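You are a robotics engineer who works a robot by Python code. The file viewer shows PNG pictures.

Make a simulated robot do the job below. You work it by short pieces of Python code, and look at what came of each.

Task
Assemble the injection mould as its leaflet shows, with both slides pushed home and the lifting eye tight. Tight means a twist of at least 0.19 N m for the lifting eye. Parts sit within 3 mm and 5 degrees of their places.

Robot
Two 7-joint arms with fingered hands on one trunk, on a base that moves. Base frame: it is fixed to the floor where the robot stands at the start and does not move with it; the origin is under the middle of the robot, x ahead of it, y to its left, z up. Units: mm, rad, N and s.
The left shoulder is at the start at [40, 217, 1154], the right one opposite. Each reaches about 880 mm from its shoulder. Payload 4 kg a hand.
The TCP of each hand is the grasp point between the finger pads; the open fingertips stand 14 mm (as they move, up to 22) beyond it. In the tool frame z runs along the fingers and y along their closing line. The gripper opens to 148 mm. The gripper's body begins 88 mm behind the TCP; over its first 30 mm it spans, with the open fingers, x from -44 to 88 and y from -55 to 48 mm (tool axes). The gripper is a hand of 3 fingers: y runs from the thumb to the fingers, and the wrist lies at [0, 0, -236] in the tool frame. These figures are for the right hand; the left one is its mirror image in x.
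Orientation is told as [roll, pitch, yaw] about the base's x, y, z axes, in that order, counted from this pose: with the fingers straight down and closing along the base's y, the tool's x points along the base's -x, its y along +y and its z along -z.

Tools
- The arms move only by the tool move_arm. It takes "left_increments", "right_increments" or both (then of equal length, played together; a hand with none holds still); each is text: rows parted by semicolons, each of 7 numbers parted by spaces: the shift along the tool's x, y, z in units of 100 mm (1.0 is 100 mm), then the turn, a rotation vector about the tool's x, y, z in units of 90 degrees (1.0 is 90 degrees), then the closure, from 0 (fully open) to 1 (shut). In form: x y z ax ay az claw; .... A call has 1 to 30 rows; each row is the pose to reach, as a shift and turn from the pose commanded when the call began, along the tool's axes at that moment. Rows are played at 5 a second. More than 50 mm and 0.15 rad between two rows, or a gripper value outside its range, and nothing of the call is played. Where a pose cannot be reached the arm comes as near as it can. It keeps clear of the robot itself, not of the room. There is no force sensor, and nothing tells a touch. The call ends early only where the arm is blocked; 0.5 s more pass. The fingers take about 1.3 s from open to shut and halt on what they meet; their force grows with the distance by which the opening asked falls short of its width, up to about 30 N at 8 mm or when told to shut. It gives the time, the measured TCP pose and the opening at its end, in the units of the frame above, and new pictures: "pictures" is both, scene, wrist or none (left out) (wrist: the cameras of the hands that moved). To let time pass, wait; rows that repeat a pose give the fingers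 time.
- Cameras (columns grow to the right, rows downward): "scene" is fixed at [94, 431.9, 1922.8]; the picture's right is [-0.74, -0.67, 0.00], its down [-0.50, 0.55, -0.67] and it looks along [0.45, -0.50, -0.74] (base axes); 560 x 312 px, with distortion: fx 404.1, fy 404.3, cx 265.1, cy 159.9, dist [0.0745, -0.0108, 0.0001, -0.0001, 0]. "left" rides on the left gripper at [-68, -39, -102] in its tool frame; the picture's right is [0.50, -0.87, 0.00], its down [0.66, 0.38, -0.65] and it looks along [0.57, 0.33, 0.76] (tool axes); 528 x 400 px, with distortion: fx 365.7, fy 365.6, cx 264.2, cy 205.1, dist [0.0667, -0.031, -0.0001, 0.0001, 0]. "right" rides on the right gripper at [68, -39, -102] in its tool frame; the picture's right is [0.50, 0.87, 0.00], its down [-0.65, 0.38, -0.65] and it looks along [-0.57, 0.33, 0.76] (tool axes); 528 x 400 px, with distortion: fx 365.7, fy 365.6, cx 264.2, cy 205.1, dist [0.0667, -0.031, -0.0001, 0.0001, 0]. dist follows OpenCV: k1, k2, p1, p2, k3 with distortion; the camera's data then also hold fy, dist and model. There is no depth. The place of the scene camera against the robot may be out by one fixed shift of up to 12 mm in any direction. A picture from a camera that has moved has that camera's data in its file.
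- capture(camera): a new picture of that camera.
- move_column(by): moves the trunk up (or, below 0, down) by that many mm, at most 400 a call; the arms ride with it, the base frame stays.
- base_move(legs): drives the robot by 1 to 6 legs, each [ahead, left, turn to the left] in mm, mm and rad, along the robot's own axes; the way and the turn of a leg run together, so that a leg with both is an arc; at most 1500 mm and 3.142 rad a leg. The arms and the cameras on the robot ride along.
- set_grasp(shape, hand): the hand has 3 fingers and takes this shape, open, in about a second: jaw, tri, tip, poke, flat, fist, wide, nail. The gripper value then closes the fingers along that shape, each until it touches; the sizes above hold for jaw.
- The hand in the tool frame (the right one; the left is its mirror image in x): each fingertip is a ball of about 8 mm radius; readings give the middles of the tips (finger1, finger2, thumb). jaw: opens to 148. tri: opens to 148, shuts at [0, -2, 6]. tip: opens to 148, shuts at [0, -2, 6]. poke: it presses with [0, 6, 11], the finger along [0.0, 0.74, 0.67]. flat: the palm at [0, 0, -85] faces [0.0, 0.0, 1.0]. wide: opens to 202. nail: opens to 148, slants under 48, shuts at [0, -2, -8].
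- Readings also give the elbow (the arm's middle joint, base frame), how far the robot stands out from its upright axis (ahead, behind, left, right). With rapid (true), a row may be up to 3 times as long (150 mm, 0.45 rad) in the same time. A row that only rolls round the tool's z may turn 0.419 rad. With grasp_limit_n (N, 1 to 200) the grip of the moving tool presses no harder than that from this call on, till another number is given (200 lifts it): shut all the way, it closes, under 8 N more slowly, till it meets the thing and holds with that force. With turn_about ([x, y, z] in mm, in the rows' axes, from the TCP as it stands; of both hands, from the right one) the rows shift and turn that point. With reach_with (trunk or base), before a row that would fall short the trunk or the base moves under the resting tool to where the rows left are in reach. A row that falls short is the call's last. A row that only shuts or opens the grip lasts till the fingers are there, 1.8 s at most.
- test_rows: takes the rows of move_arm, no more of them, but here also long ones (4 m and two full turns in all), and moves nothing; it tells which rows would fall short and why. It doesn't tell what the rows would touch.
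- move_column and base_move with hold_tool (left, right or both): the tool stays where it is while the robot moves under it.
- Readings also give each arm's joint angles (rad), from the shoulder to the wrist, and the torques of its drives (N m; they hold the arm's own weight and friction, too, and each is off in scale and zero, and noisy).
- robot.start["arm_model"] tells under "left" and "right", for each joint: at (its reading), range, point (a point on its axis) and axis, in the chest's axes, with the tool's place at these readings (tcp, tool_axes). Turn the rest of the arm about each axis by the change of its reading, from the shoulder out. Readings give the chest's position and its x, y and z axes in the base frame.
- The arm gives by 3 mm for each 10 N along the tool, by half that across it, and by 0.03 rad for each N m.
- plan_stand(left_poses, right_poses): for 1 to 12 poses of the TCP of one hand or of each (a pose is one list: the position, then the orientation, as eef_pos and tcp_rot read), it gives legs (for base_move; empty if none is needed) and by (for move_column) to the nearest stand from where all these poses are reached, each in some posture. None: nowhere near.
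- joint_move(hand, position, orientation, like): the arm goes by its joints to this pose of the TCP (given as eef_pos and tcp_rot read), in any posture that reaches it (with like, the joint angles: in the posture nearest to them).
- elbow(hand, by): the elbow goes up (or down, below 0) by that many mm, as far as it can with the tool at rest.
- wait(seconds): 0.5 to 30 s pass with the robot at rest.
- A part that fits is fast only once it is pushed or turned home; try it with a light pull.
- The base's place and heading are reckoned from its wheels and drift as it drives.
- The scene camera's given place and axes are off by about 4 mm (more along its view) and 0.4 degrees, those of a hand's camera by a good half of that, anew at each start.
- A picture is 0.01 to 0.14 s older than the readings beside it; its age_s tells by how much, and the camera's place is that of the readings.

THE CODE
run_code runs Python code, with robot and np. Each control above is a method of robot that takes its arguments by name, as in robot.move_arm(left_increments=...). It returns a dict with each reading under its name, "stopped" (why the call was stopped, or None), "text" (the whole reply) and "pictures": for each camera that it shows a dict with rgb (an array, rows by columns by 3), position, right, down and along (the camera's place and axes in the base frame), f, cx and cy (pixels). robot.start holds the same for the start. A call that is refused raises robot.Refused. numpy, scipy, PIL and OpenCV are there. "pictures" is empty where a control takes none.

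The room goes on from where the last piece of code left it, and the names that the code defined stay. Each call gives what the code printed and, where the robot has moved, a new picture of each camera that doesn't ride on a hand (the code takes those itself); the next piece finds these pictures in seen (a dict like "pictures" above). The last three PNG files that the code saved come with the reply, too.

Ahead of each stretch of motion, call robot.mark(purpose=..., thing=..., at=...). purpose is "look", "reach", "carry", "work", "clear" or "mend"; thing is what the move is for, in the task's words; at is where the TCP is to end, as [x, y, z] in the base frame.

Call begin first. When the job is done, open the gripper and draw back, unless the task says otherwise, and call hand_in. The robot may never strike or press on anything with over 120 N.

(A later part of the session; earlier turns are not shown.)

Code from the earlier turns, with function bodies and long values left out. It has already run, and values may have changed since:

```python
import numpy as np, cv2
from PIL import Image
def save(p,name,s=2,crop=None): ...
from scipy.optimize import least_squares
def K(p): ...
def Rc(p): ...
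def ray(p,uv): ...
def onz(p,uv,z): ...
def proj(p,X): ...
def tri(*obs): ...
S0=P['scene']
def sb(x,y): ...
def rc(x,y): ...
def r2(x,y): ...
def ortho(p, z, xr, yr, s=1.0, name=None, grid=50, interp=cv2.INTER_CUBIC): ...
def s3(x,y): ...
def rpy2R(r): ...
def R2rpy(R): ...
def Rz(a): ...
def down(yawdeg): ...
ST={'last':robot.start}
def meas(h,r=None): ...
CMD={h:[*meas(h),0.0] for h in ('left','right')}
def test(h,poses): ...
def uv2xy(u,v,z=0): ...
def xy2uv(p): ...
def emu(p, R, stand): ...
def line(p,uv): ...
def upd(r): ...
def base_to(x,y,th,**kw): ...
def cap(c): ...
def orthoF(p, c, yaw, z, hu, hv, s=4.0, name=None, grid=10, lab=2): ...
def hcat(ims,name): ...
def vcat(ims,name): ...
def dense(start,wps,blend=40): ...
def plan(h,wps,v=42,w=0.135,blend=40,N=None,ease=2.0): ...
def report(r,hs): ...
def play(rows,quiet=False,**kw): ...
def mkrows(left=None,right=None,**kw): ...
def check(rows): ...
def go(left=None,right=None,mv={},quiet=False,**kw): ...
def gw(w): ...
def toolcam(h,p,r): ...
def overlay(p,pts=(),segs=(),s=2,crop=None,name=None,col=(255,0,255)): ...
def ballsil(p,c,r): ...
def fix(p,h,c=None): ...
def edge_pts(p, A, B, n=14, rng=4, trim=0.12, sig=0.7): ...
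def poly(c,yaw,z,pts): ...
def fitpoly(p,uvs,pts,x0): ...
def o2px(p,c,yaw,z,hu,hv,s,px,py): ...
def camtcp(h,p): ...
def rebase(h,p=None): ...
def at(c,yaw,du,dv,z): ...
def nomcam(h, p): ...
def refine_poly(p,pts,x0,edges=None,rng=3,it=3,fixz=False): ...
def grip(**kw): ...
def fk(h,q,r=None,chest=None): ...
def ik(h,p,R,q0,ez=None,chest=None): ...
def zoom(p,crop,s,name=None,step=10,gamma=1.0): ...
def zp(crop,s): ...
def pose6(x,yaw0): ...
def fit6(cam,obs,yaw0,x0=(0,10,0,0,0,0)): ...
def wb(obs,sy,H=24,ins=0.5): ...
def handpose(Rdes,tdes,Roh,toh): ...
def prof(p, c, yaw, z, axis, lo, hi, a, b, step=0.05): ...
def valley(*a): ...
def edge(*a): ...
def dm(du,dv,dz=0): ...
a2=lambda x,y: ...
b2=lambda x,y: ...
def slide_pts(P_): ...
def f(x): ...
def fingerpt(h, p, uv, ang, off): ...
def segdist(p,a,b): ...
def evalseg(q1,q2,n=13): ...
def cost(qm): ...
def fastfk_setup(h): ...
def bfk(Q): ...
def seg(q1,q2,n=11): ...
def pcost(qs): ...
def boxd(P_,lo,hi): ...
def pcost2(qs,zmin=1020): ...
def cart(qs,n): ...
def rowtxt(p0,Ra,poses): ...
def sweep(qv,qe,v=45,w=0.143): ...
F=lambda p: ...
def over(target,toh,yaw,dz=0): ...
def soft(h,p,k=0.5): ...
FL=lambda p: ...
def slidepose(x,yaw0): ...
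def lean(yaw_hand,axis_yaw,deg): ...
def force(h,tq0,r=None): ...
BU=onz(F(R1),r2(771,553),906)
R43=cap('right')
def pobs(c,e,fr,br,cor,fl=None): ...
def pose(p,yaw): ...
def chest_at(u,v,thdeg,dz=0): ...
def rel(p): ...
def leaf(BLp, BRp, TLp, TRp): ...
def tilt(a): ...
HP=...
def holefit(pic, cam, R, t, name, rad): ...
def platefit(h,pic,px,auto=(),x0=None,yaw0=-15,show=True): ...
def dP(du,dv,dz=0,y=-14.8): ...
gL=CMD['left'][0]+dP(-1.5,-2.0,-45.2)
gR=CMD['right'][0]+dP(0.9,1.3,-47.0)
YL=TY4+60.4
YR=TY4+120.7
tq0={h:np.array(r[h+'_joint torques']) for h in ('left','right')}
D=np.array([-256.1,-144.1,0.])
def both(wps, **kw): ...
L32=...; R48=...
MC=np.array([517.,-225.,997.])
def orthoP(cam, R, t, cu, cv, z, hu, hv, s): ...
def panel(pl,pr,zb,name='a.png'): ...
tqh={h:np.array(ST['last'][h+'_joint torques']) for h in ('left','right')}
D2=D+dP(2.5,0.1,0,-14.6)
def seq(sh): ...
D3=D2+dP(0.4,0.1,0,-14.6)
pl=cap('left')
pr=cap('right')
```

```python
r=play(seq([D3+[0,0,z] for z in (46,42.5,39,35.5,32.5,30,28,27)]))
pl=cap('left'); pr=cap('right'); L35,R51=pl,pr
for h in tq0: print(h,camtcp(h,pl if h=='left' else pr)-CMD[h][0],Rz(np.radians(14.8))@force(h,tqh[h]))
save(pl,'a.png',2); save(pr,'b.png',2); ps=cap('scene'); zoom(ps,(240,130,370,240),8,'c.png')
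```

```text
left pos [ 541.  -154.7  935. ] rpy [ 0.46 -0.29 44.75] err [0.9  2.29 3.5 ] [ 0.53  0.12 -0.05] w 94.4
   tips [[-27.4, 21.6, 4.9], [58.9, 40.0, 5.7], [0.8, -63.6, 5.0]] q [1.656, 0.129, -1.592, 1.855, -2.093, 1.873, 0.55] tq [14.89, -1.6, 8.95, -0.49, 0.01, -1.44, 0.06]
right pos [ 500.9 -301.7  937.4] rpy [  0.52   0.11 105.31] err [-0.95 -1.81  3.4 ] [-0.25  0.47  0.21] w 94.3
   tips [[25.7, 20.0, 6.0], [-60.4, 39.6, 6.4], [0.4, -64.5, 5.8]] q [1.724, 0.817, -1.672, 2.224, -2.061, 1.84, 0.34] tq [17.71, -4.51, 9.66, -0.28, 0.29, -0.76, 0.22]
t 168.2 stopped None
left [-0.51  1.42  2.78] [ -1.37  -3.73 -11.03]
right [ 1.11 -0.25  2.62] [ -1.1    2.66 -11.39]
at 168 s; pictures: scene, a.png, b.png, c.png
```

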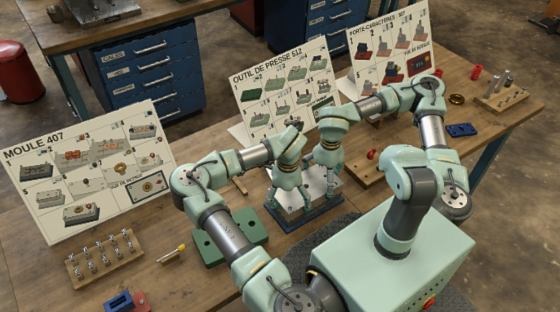

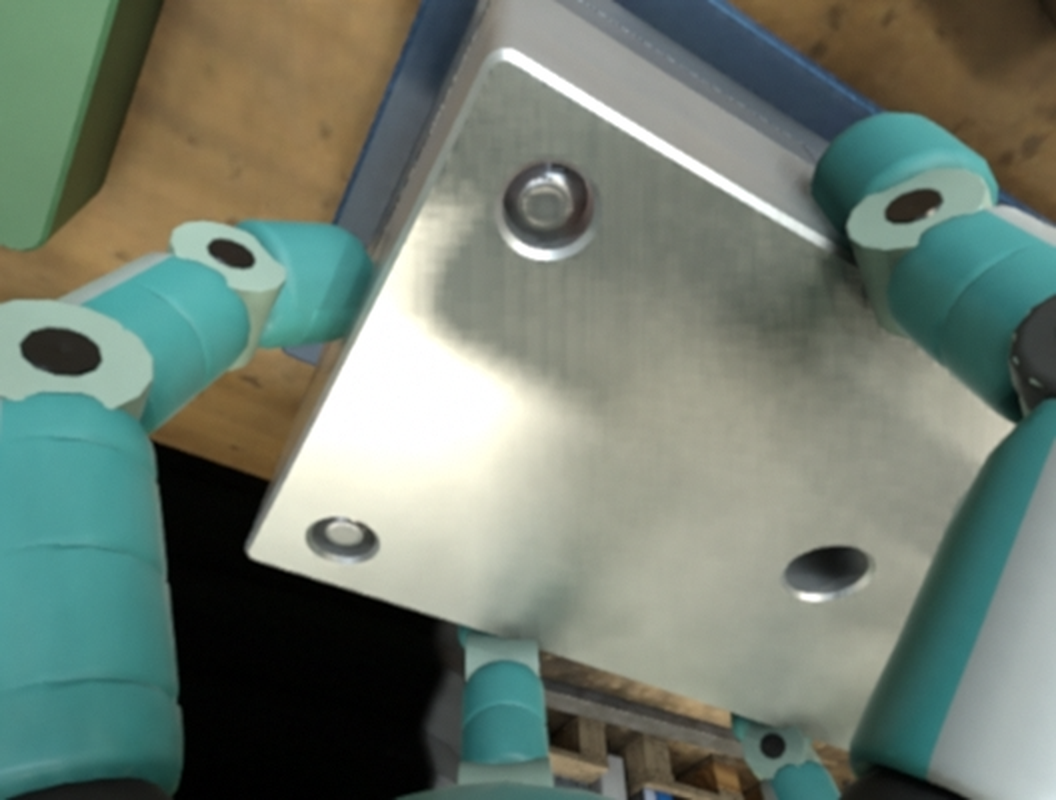

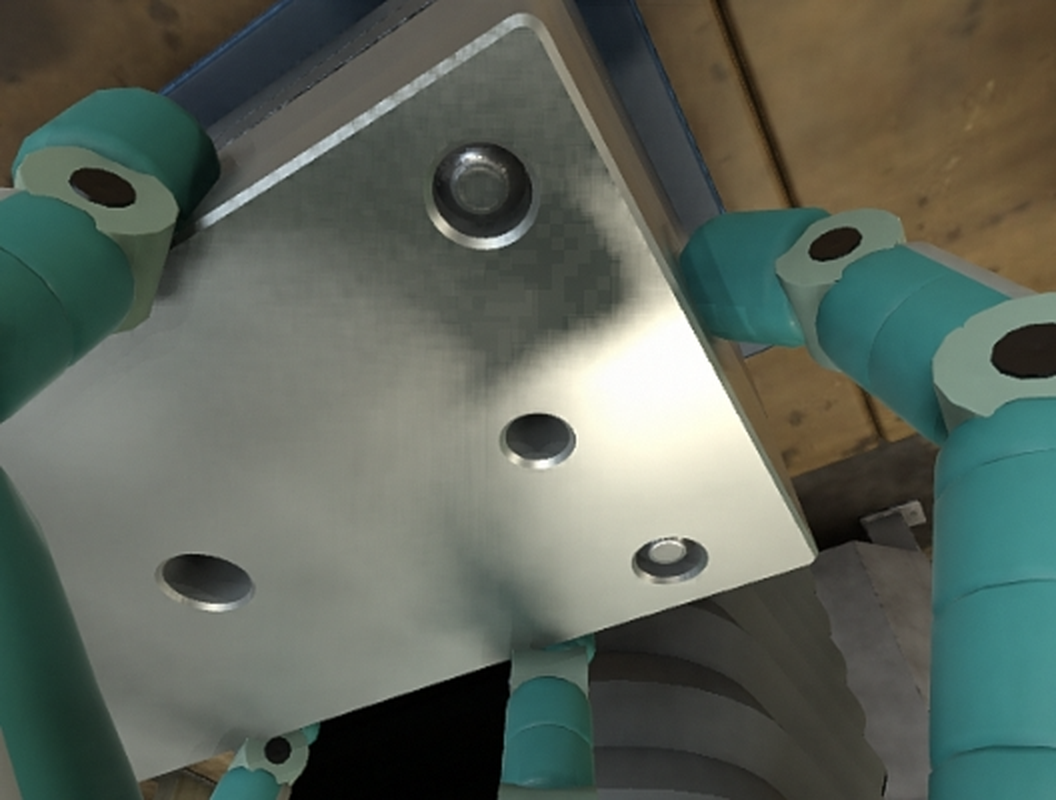

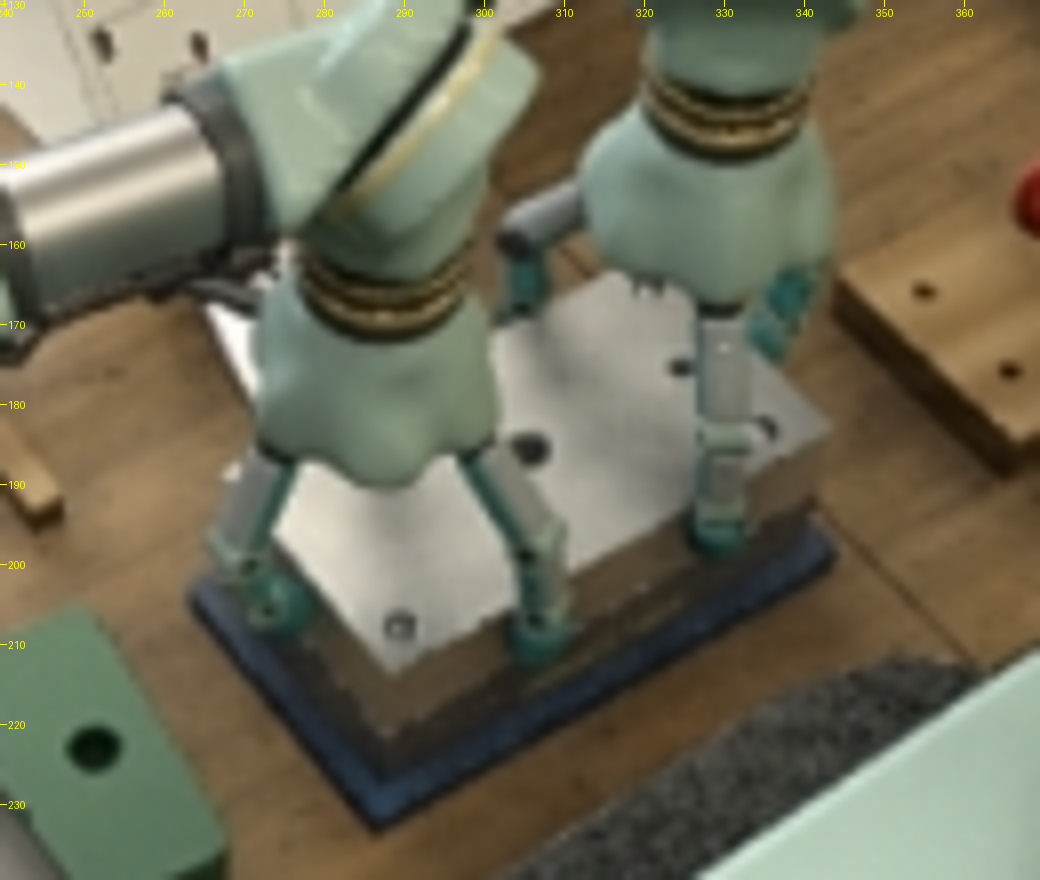

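```python
zoom(S0,(280,60,560,312),4,'a.png',gamma=0.6)
ps=cap('scene'); zoom(ps,(280,60,560,312),4,'b.png',gamma=0.6)
for uvz in ((419,-400,0),(419,-600,0),(419,-800,0),(419,-1000,0),(419,-600,400),(419,-600,820)):
    print(uvz,np.round(proj(ps,uv2xy(*uvz)[None])[0]))
```

```text
(419, -400, 0) [359. 299.]
(419, -600, 0) [389. 277.]
(419, -800, 0) [417. 257.]
(419, -1000, 0) [443. 239.]
(419, -600, 400) [410. 235.]
(419, -600, 820) [441. 171.]
at 168 s; pictures: a.png, b.png
```

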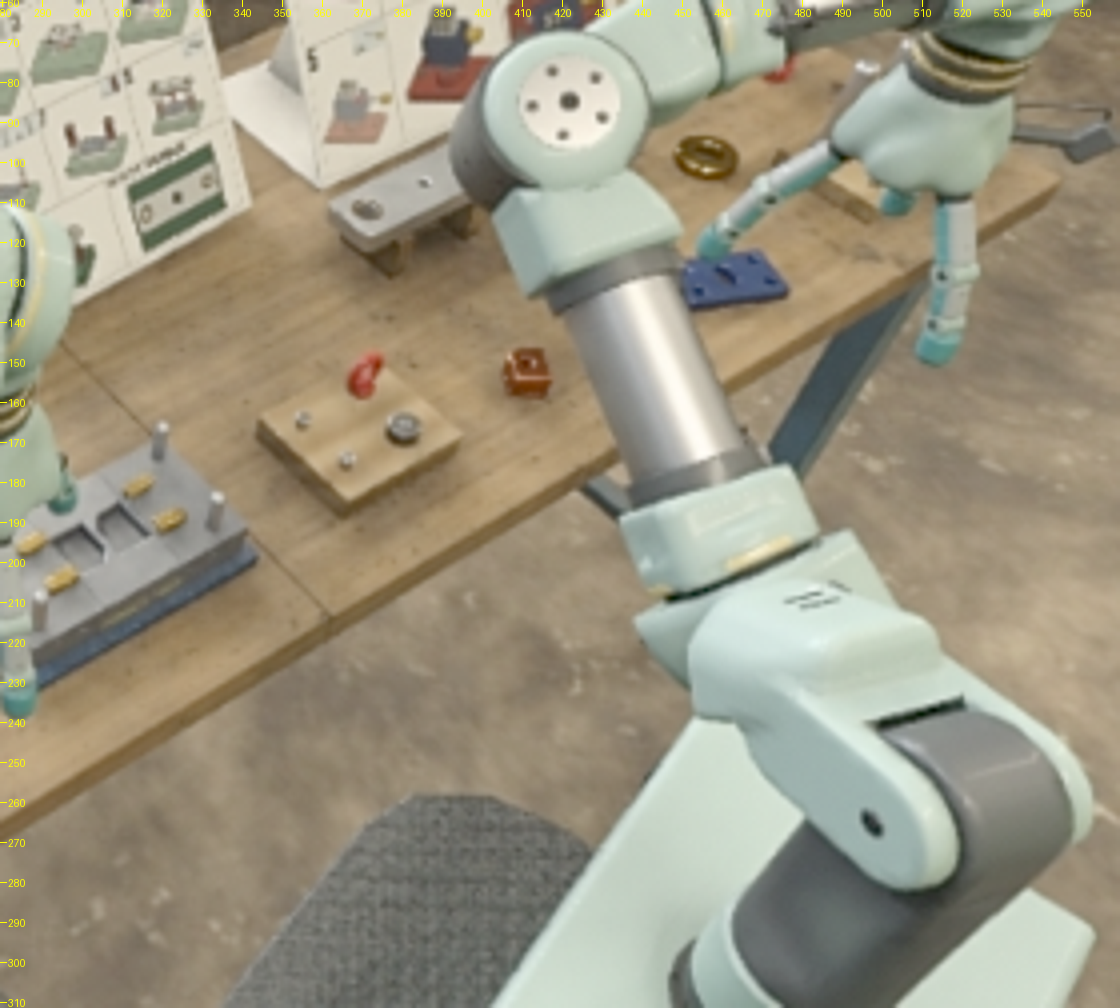

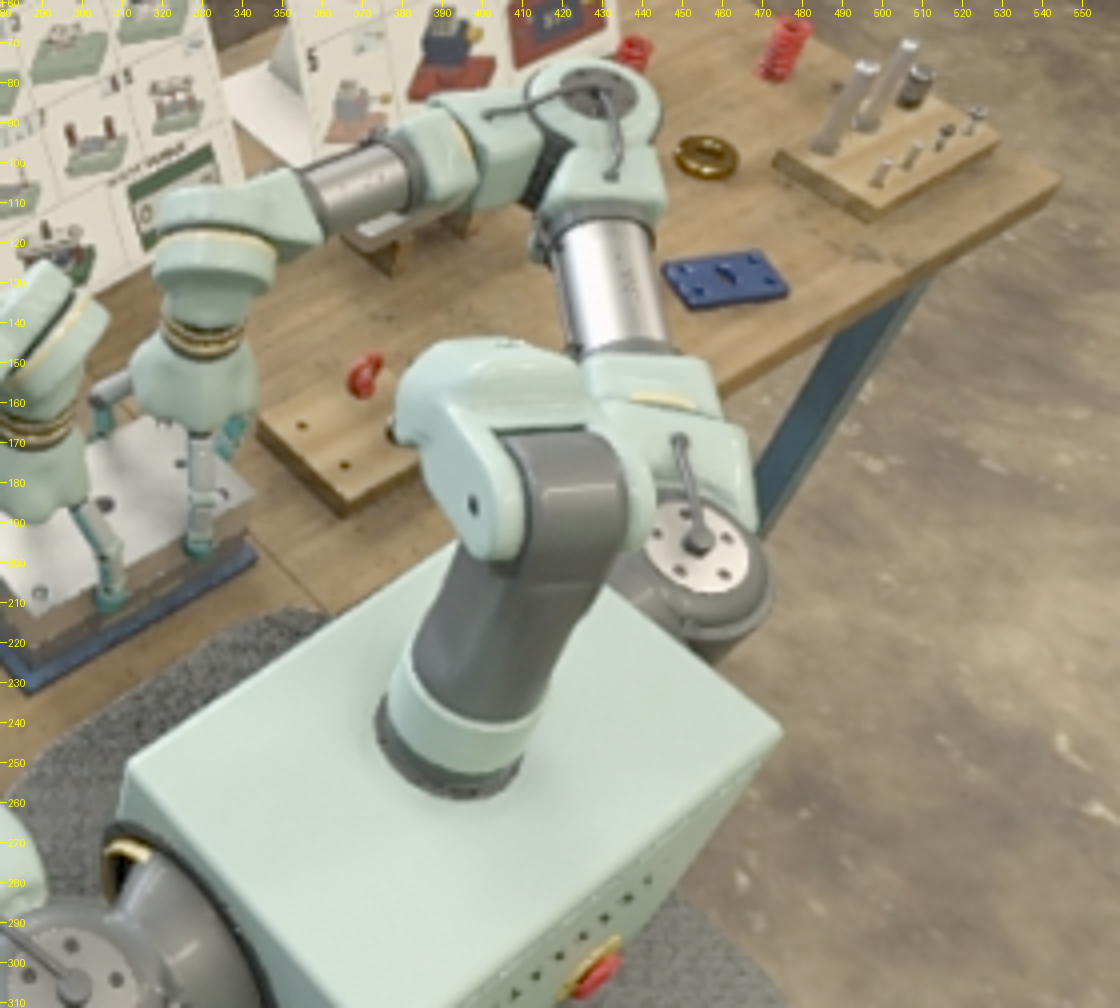

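```python
robot.mark(purpose='work',thing='top plate',at=[float(x) for x in gR+D3+[0,0,24]])
r=play(seq([D3+[0,0,z] for z in (25,24)]))
for h in tq0: print(h,Rz(np.radians(14.8))@force(h,tqh[h]))
eL=gL+D3+[0,0,30]; eR=gR+D3+[0,0,30]
parkL=uv2xy(470,420,1050); upR=eR+[0,0,62]
robot.mark(purpose='clear',thing='top plate',at=[float(x) for x in upR])
r=play({'left':[(eL+[0,0,-2],down(YL),1.0),(eL,down(YL),0.29),(eL,down(YL),0.29)],'right':[(eR+[0,0,-2],down(YR),1.0),(eR,down(YR),0.02),(eR,down(YR),0.02)]})
```

```text
left pos [ 540.9 -154.6  934.7] rpy [ 0.17 -0.17 44.81] err [0.8  2.39 6.2 ] [ 0.24 -0.    0.01] w 94.4
   tips [[-27.4, 21.6, 4.9], [58.9, 40.0, 5.7], [0.8, -63.6, 5.0]] q [1.653, 0.131, -1.592, 1.852, -2.093, 1.869, 0.546] tq [13.21, -2.54, 7.18, -0.28, 0.06, -1.53, 0.05]
right pos [ 501.2 -301.6  937. ] rpy [  0.4   -0.11 105.2 ] err [-0.65 -1.71  6.  ] [0.01 0.42 0.1 ] w 94.2
   tips [[25.7, 20.0, 6.0], [-60.4, 39.6, 6.4], [0.5, -63.3, 5.6]] q [1.721, 0.817, -1.672, 2.217, -2.063, 1.838, 0.335] tq [15.56, -5.23, 7.57, -0.7, -0.06, -1.19, 0.24]
t 168.8 stopped None
left [ -1.65  -4.47 -16.71]
right [  0.64   3.95 -19.9 ]
left pos [ 540.  -154.1  932.5] rpy [-0.06 -0.17 44.58] err [-0.1   2.89 -2.  ] [ 0.08 -0.16 -0.22] w 144.4
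   tips [[-68.4, 39.5, 5.0], [70.3, 40.7, 5.6], [0.6, -79.4, 5.7]] q [1.649, 0.133, -1.595, 1.861, -2.096, 1.864, 0.552] tq [15.87, 0.88, 7.74, -1.25, -0.24, -0.05, 0.04]
right pos [ 503.5 -299.2  935.4] rpy [  0.23   0.   105.14] err [ 1.65  0.69 -1.6 ] [-0.06  0.22  0.04] w 145.0
   tips [[69.6, 39.4, 6.7], [-70.9, 40.6, 6.4], [0.3, -81.8, 6.5]] q [1.716, 0.81, -1.672, 2.218, -2.068, 1.834, 0.347] tq [17.66, -2.85, 7.61, -1.27, -0.3, -0.1, 0.12]
t 170.8 stopped None
at 171 s; pictures: scene
```

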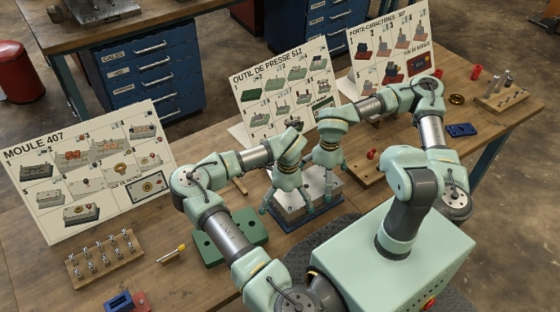

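```python
upR=eR+[0,0,66]
r=go(left=[(eL+[0,0,70],down(YL),0.29),(parkL,down(30),0.5)],right=[(eR+[0,0,45],down(YR),0.02),(upR,down(YR+8),0.3)],blend=25)
pr=cap('right'); R52=pr; save(pr,'a.png',2)
b=uv2xy(160,-248)
robot.mark(purpose='reach',thing='sprue bush',at=[float(BU[0]),float(BU[1]),905.0])
r=base_to(b[0],b[1],np.radians(-13))
print(r['text'])
pr=cap('right'); R53=pr; save(pr,'b.png',2)
```

```text
left pos [ 558.5  295.5 1050.5] rpy [-0.17  0.11 29.79] err [0.85 1.68 0.5 ] [-0.21  0.01 -0.21] w 101.0
   tips [[-50.7, 29.4, 5.8], [50.2, 29.5, 5.4], [0.4, -58.5, 5.8]] q [2.194, 1.407, -1.749, 2.176, -2.122, 2.372, -0.916] tq [7.17, -9.01, 6.5, -1.33, -0.07, 0.0, 0.17]
right pos [ 503.9 -297.9 1003.4] rpy [  0.11   0.06 113.22] err [2.05 1.99 0.4 ] [-0.1   0.08  0.12] w 102.4
   tips [[51.3, 29.6, 5.6], [-52.2, 30.0, 6.0], [-0.5, -59.8, 5.6]] q [1.868, 0.806, -1.627, 2.18, -1.941, 1.93, 0.127] tq [18.49, -2.88, 7.04, -1.68, -0.17, 0.06, 0.04]
t 175.2 stopped None
time_s: 177.6
left_eef_pos: [498.2, 40.9, 1052.6]
left_tcp_rot: [0.002, -0.001, 0.508]
left_grip_width: 101.0
left_shape: wide
left_fingertips: [[-50.7, 29.4, 5.8], [50.2, 29.5, 5.4], [0.4, -58.5, 5.8]]
left_joint angles: [2.196, 1.403, -1.749, 2.178, -2.126, 2.377, -0.916]
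left_joint torques: [6.85, -8.23, 6.59, -1.83, -0.36, -0.11, 0.08]
left_elbow: [339.2, 254.9, 1198.7]
right_eef_pos: [435.7, -552.9, 1002.0]
right_tcp_rot: [0.003, 0.0, 1.963]
right_grip_width: 102.4
right_shape: tip
right_fingertips: [[51.3, 29.6, 5.6], [-52.2, 30.0, 6.0], [-0.5, -59.8, 5.6]]
right_joint angles: [1.868, 0.808, -1.628, 2.18, -1.941, 1.93, 0.126]
right_joint torques: [17.49, -3.75, 7.42, -2.12, -0.15, 0.05, 0.15]
right_elbow: [288.0, -792.1, 1229.5]
trunk travel left (down, up): [-321.0, 185.0]
robot x, y, heading: [99.9, -278.1, -0.22]
stands out: [492.0, 276.0, 640.0, 526.0]
chest position: [101.1, -277.9, 1149.7]
chest axes: [[0.9752, -0.2212, -0.0034], [0.2212, 0.9752, 0.0006], [0.0032, -0.0013, 1.0]]
at 178 s; pictures: scene, a.png, b.png
```

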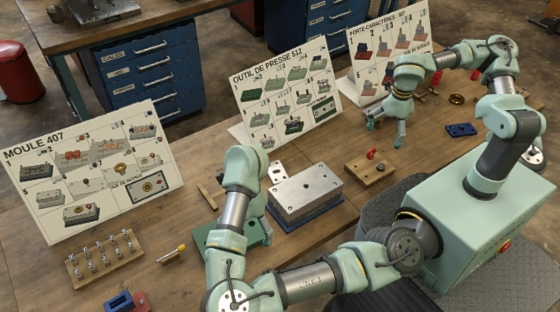

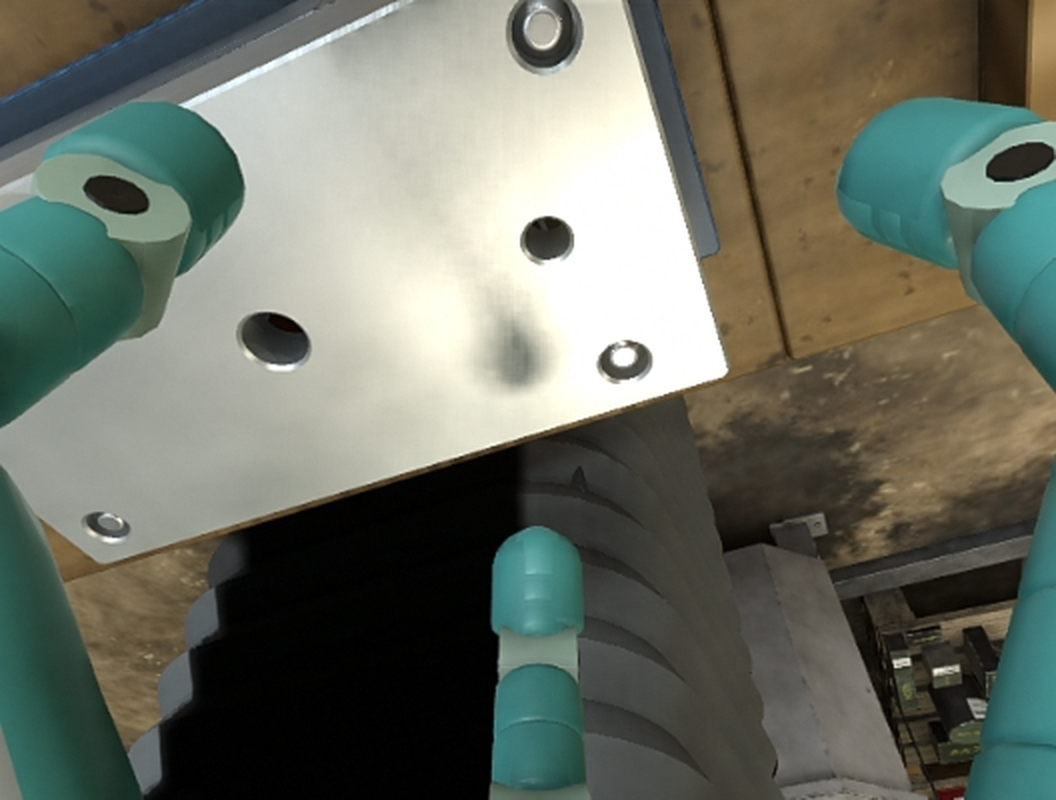

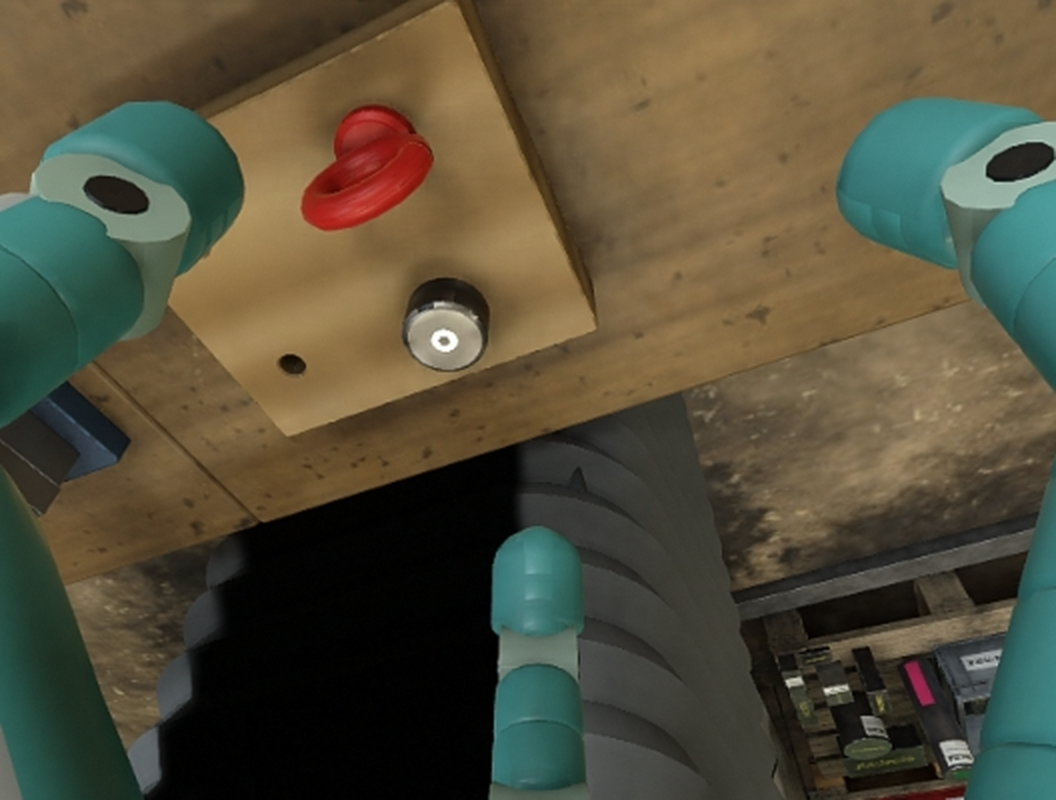

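```python
Rp_,tp_=platefit('right',R52,{'C':(274,341),'E':(547,240),'FR':(624,361),'BR':(544,33),'FL':(106,527),'cFR':(728,375),'cFL':(100,564)},auto=('C','E','FR'),x0=(517,-225,950,0,0,0))
c43,c53=F(R43),F(R53)
print('hole', onz(c43,r2(516,347),888.5), onz(c53,r2(292,364),888.5))
print('corner', onz(c43,r2(597,402),888.5), onz(c53,r2(288,436),888.5))
for z in (900,903,906,909): print(z,onz(c43,r2(523,188),z),onz(c53,r2(444,341),z))
hcat([zoom(R53,(135,40,265,200),5),zoom(R43,(105,25,300,130),4)],'a.png')
hcat([orthoF(c43,BU,-14,906,25,25,10,grid=5),orthoF(c53,BU,-14,906,25,25,10,grid=5)],'b.png')
```

```text
C [-0.1  0.9] 9.14 0.19 36
   E [-0.3  1.3] 6.17 0.08 36
   FR [0.5 1.6] 7.25 0.17 36
right plate [ 517.  -223.4  948.6] tilt u,v / yaw [ -0.06   0.03 -14.48] res 0.6 TCP in plate [  4.7 -72.7  53.1] hand rot in plate [126.95  -0.04   0.11]
hole [ 421.81 -431.68  888.5 ] [ 423.18 -432.81  888.5 ]
corner [ 400.39 -402.05  888.5 ] [ 400.77 -404.27  888.5 ]
900 [ 404.86 -488.48  900.  ] [ 403.12 -488.98  900.  ]
903 [ 404.52 -489.76  903.  ] [ 404.55 -490.61  903.  ]
906 [ 404.17 -491.04  906.  ] [ 405.98 -492.24  906.  ]
909 [ 403.83 -492.33  909.  ] [ 407.41 -493.88  909.  ]
at 178 s; pictures: a.png, b.png
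```

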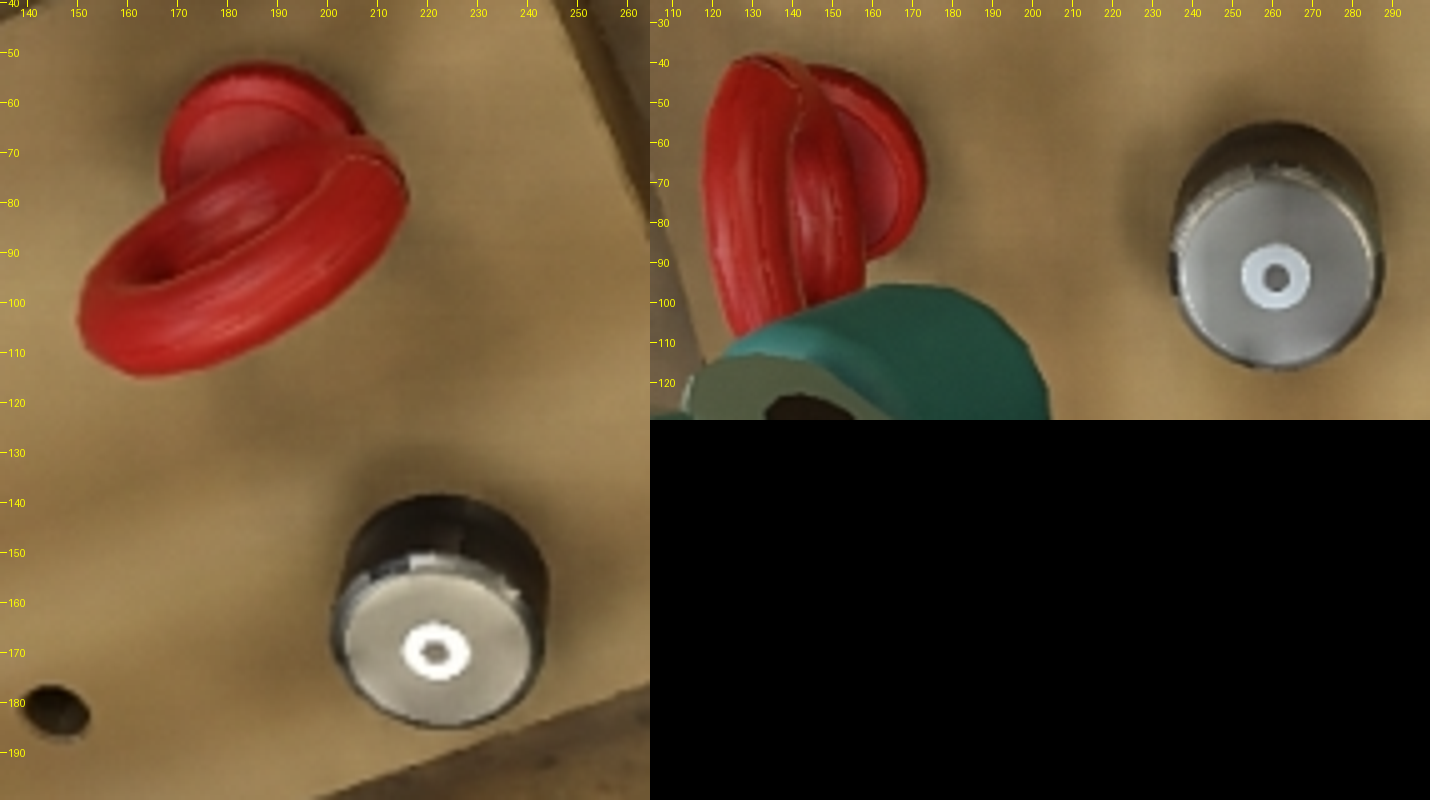

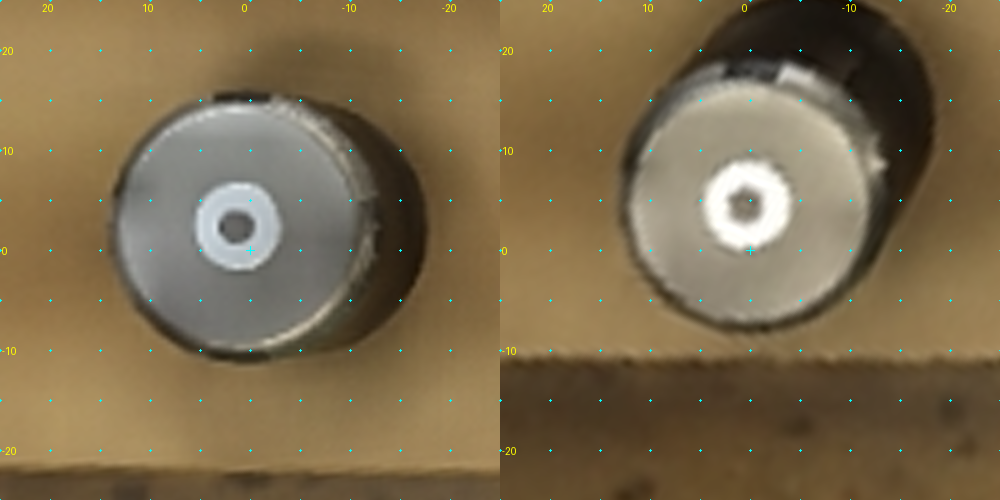

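```python
BU2=np.array([405.5,-492.0,905.5]); YB=131
robot.mark(purpose='reach',thing='sprue bush',at=[405.5,-492.0,908.5])
r=go(right=[(BU2+[0,0,62],down(YB),gw(44)),(BU2+[0,0,12],down(YB),gw(38))],blend=25)
pr=cap('right'); R54=pr; save(pr,'a.png',2)
print(camtcp('right',pr))
orthoF(F(pr),camtcp('right',pr),YB,905.5,30,30,10,'b.png',grid=5)
```

```text
right pos [ 403.8 -490.2  915.6] rpy [  0.     0.17 130.98] err [-1.7  1.8 -1.9] [-0.13 -0.11 -0.02] w 38.0
   tips [[22.0, 13.1, 6.3], [-22.5, 13.2, 5.8], [-0.2, -26.9, 6.6]] q [1.677, 0.668, -1.688, 2.361, -2.108, 1.782, 0.195] tq [17.54, -2.51, 6.64, -0.99, -0.16, 0.04, 0.05]
t 179.3 stopped None
[ 405.71 -487.81  916.4 ]
at 179 s; pictures: scene, a.png, b.png
```

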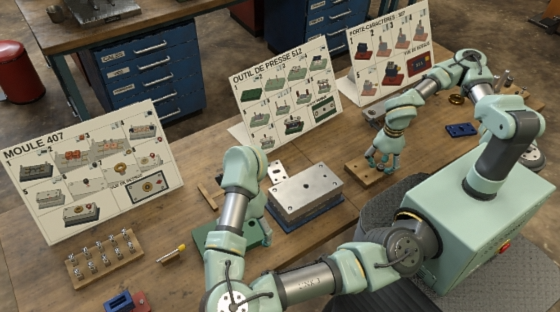

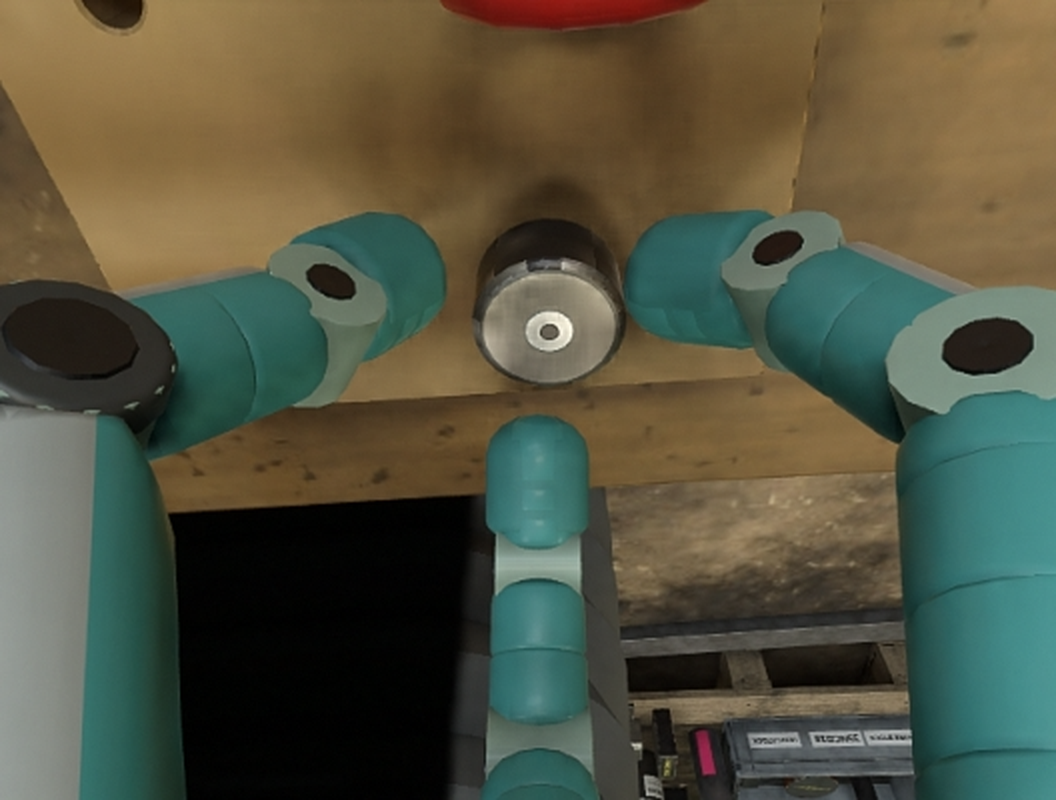

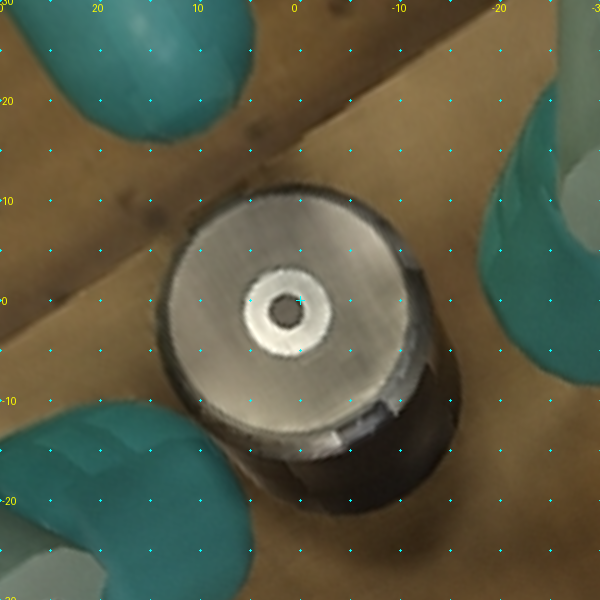

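```python
gB=CMD['right'][0]+Rz(np.radians(YB))@np.array([-1.1,1.2,0])+[0,0,-8.0]
r=play({'right':[(gB+[0,0,4],down(YB),gw(38)),(gB,down(YB),gw(35))]},quiet=True)
tqb=np.array(r['right_joint torques'])
r=play({'right':[(gB,down(YB),1.0)]*3},grasp_limit_n=10)
pr=cap('right'); R55=pr; save(pr,'a.png',2); print(camtcp('right',pr),force('right',tqb))
```

```text
right pos [ 404.9 -491.4  908.1] rpy [  0.     0.17 130.98] err [-0.42  2.22 -1.4 ] [-0.13 -0.11 -0.02] w 22.3
   tips [[17.6, 10.1, 6.1], [-16.5, 10.6, 6.1], [-0.1, -18.2, 5.7]] q [1.662, 0.67, -1.7, 2.356, -2.128, 1.772, 0.192] tq [18.33, -2.2, 7.07, -0.46, -0.18, 0.03, 0.09]
t 181.7 stopped None
[ 406.81 -490.41  908.2 ] [-0.09  0.14  1.63]
at 182 s; pictures: scene, a.png
```

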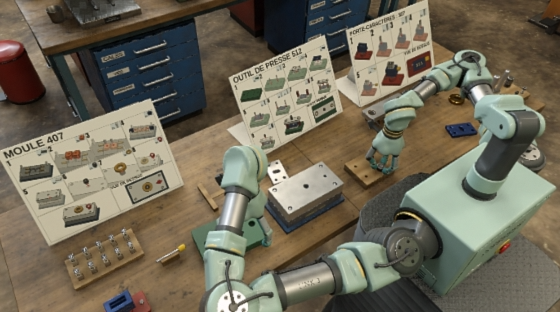

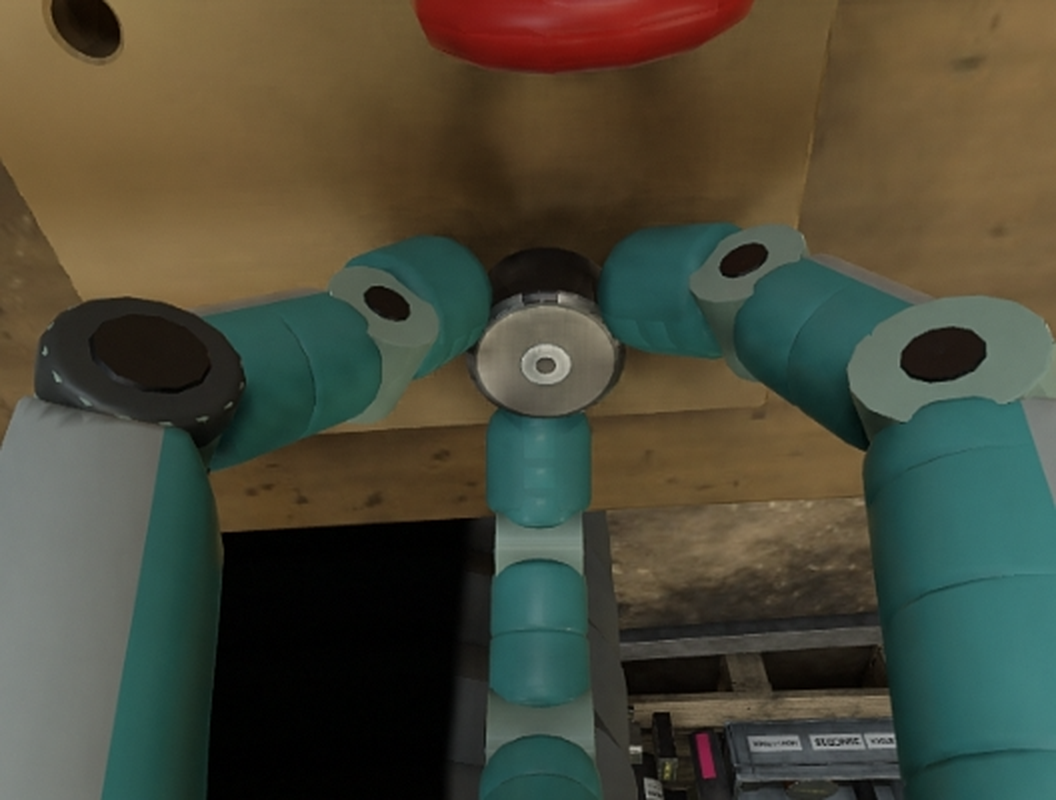

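```python
PC=np.array([517.6,-224.3,948.6])
robot.mark(purpose='carry',thing='sprue bush',at=[517.6,-224.3,968.0])
rows=mkrows(right=[(gB+[0,0,60],down(YB),1.0),(gB+0.2*(PC-gB)*[1,1,0]+[0,0,98],down(YB),1.0),(PC+[-1,-1.5,57],down(YB-4),1.0)],blend=30,ease=3)
pre=[(gB+[0,0,z],down(YB),1.0) for z in (2,7,15)]
CMD['right']=list(pre[-1]); rows=mkrows(right=[(gB+[0,0,60],down(YB),1.0),(gB+0.2*(PC-gB)*[1,1,0]+[0,0,98],down(YB),1.0),(PC+[-1,-1.5,57],down(YB-4),1.0)],blend=30)
CMD['right']=[gB,down(YB),1.0]; rows['right']=pre+rows['right']
t=check(rows); print(t)
if 'every row is in reach' in t:
    r=play(rows); pr=cap('right'); R56=pr; save(pr,'a.png',2); print(camtcp('right',pr))
    ps=cap('scene'); zoom(ps,(260,130,360,230),8,'b.png')
```

```text
every row is in reach
right fingertips at the last pose, as now bent (base frame): [[519.0, -245.0, 1000.0], [498.0, -217.0, 1000.0], [531.0, -214.0, 1000.0]]
right pos [ 518.3 -225.3 1006.6] rpy [  0.     0.11 126.85] err [1.7 0.5 1. ] [-0.09 -0.07 -0.15] w 23.3
   tips [[17.5, 10.1, 5.6], [-16.5, 10.6, 6.1], [-0.1, -18.2, 4.5]] q [1.84, -0.127, -1.58, 1.524, -1.904, 1.868, 0.182] tq [21.24, -0.26, 8.63, -2.28, -0.21, -0.04, 0.14]
t 185.0 stopped None
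[ 518.87 -225.86 1005.96]
at 185 s; pictures: scene, a.png, b.png
```

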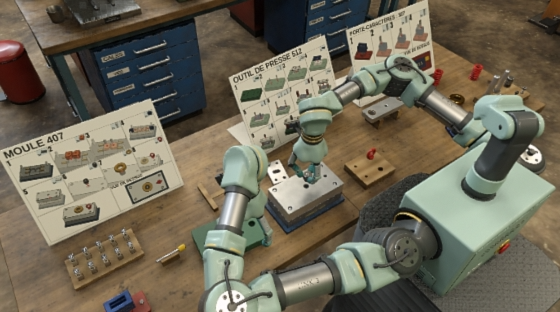

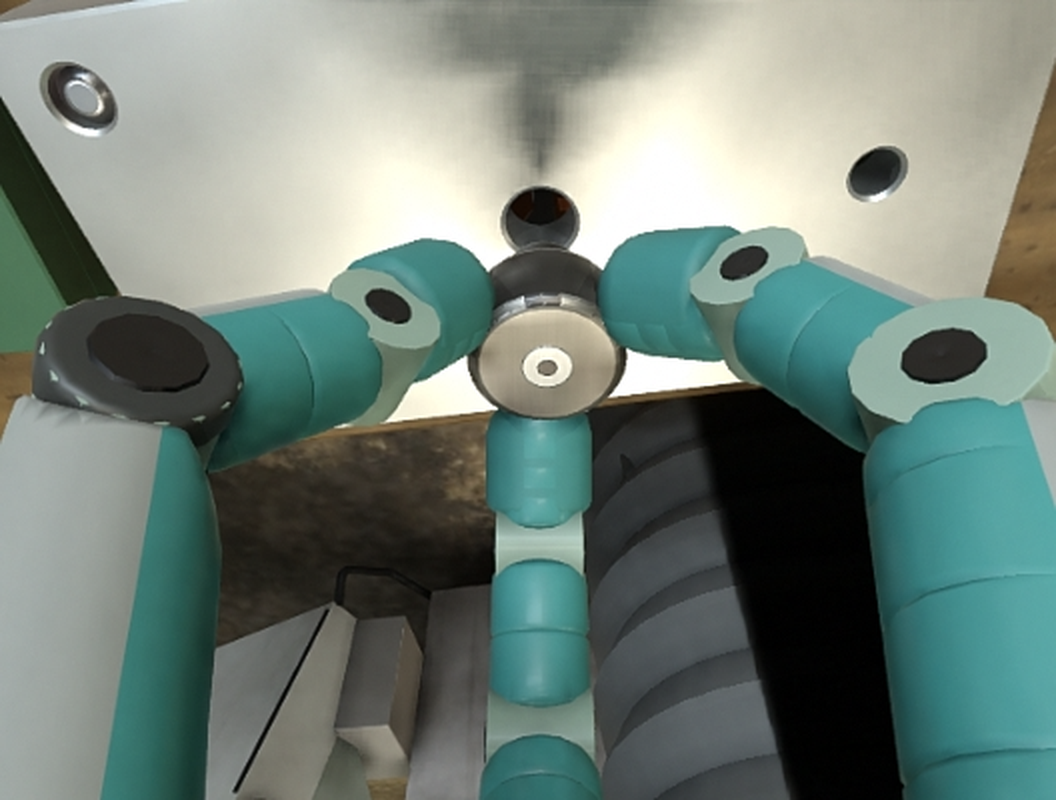

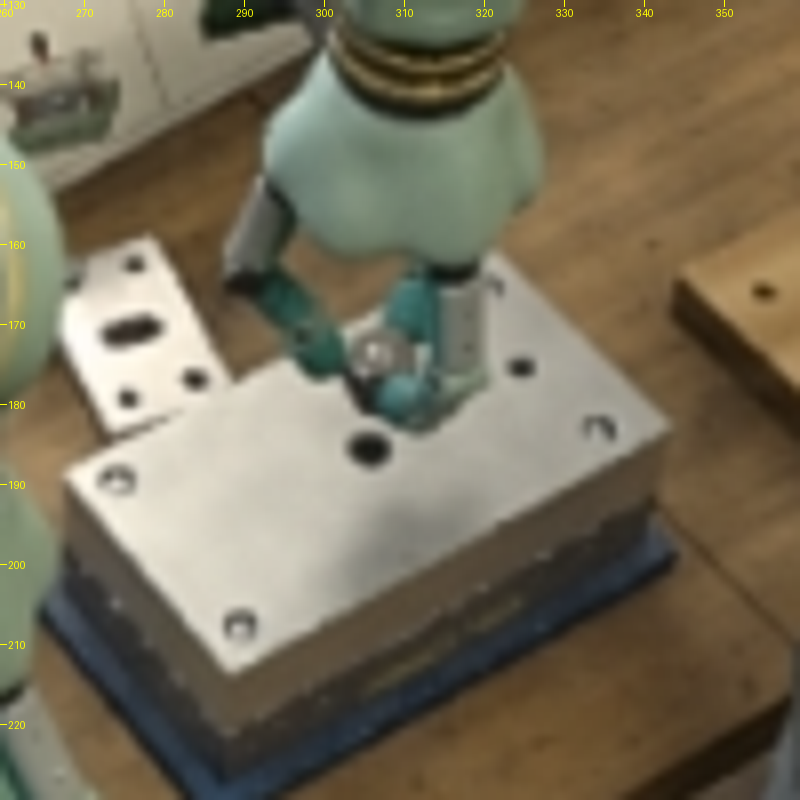

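```python
cam=F(R56); tp=camtcp('right',R56)
hcat([zoom(R55,(225,85,325,215),6),zoom(R56,(225,85,325,215),6)],'a.png')
for k,px in (('C',(540,222)),('E',(877,173)),('BL',(79,99))):
    print(k,onz(cam,r2(*px),948.6))
# plate fit with level plate
def flat(cam,o,x0):
    X=np.array([HP[k] for k in o],float); uv=np.array([r2(*v) for v in o.values()])
    s=least_squares(lambda x:(proj(cam,X@Rz(np.radians(x[3])).T+x[:3])-uv).ravel(),x0); return s.x,np.abs(s.fun).max()
xx,e=flat(cam,{'C':(540,222),'E':(877,173),'BL':(79,99)},[*PC,-14.5]); print(xx,e)
for z in (tp[2]-2,tp[2]-3,tp[2]-4): print('top',onz(cam,r2(547,367),z)-tp)
hcat([orthoF(cam,tp,157,z,22,22,9,grid=5) for z in (tp[2]-2.7,tp[2]-16.7,tp[2]-30,xx[2])],'b.png')
```

```text
C [ 517.48 -226.01  948.6 ]
E [ 499.04 -297.48  948.6 ]
BL [ 577.85 -149.95  948.6 ]
[ 516.99 -225.95  947.82  -14.33] 0.2500771444002794
top [-1.29 -0.86 -2.  ]
top [-2.  -0.6 -3. ]
top [-2.71 -0.33 -4.  ]
at 185 s; pictures: a.png, b.png
```

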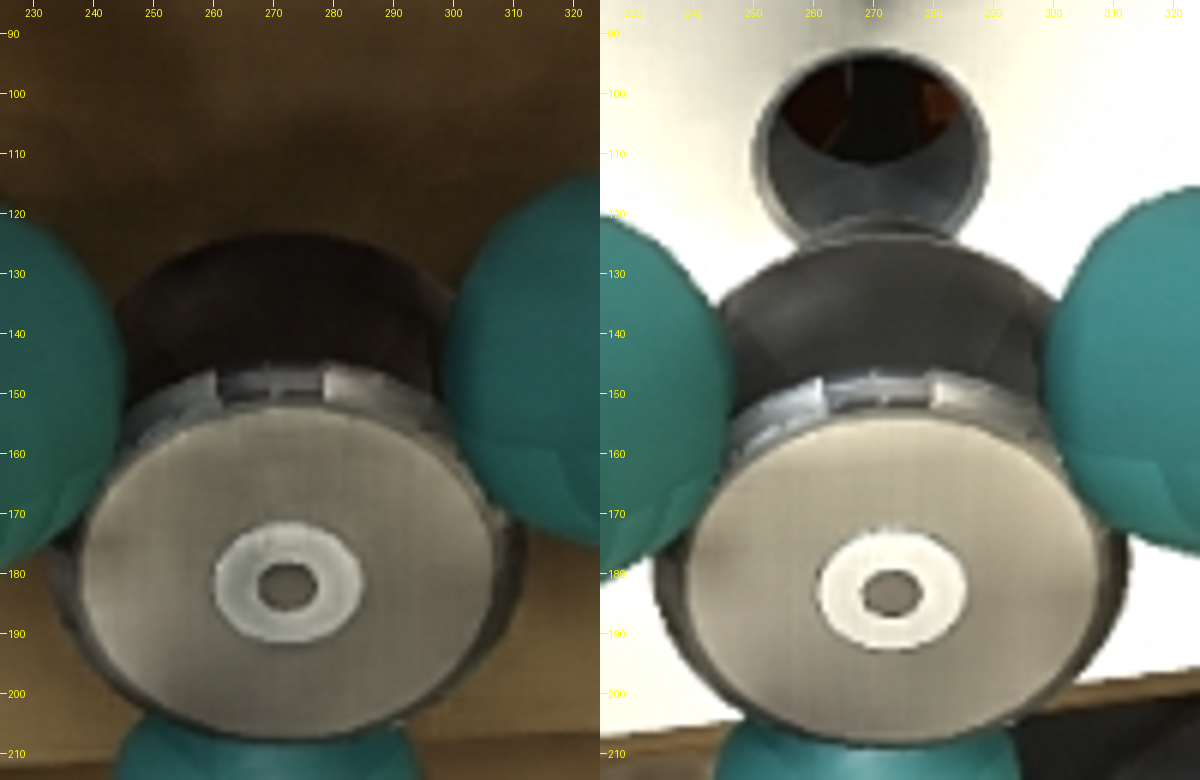

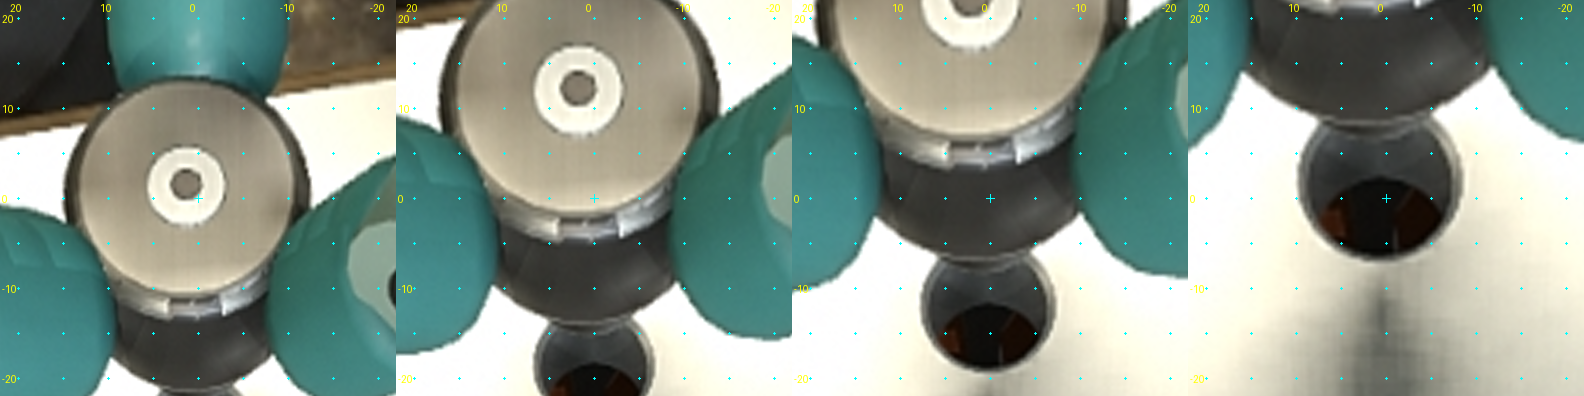

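```python
YB2=YB-4
c0=CMD['right'][0]+Rz(np.radians(157))@np.array([0.7,-0.7,0]); dz0=c0[2]-tp[2]
def pz(z): return (np.array([c0[0],c0[1],z+dz0]),down(YB2),1.0)
r=play({'right':[pz(z) for z in (1001,992,985,981)]})
tqb=np.array(r['right_joint torques'])
pr=cap('right'); R57=pr; save(pr,'a.png',2); cam=F(pr); tp2=camtcp('right',pr); print(tp2)
```

```text
right pos [ 516.2 -223.1  980.8] rpy [ -0.11   0.11 126.85] err [-0.03  1.78  0.16] [-0.02 -0.16 -0.15] w 23.7
   tips [[17.5, 10.1, 5.6], [-16.5, 10.6, 6.1], [-0.1, -18.2, 4.5]] q [1.794, -0.134, -1.602, 1.545, -1.932, 1.831, 0.223] tq [20.0, 0.32, 7.6, -1.51, -0.12, 0.08, 0.06]
t 186.4 stopped None
[ 516.13 -220.24  980.39]
at 186 s; pictures: scene, a.png
```

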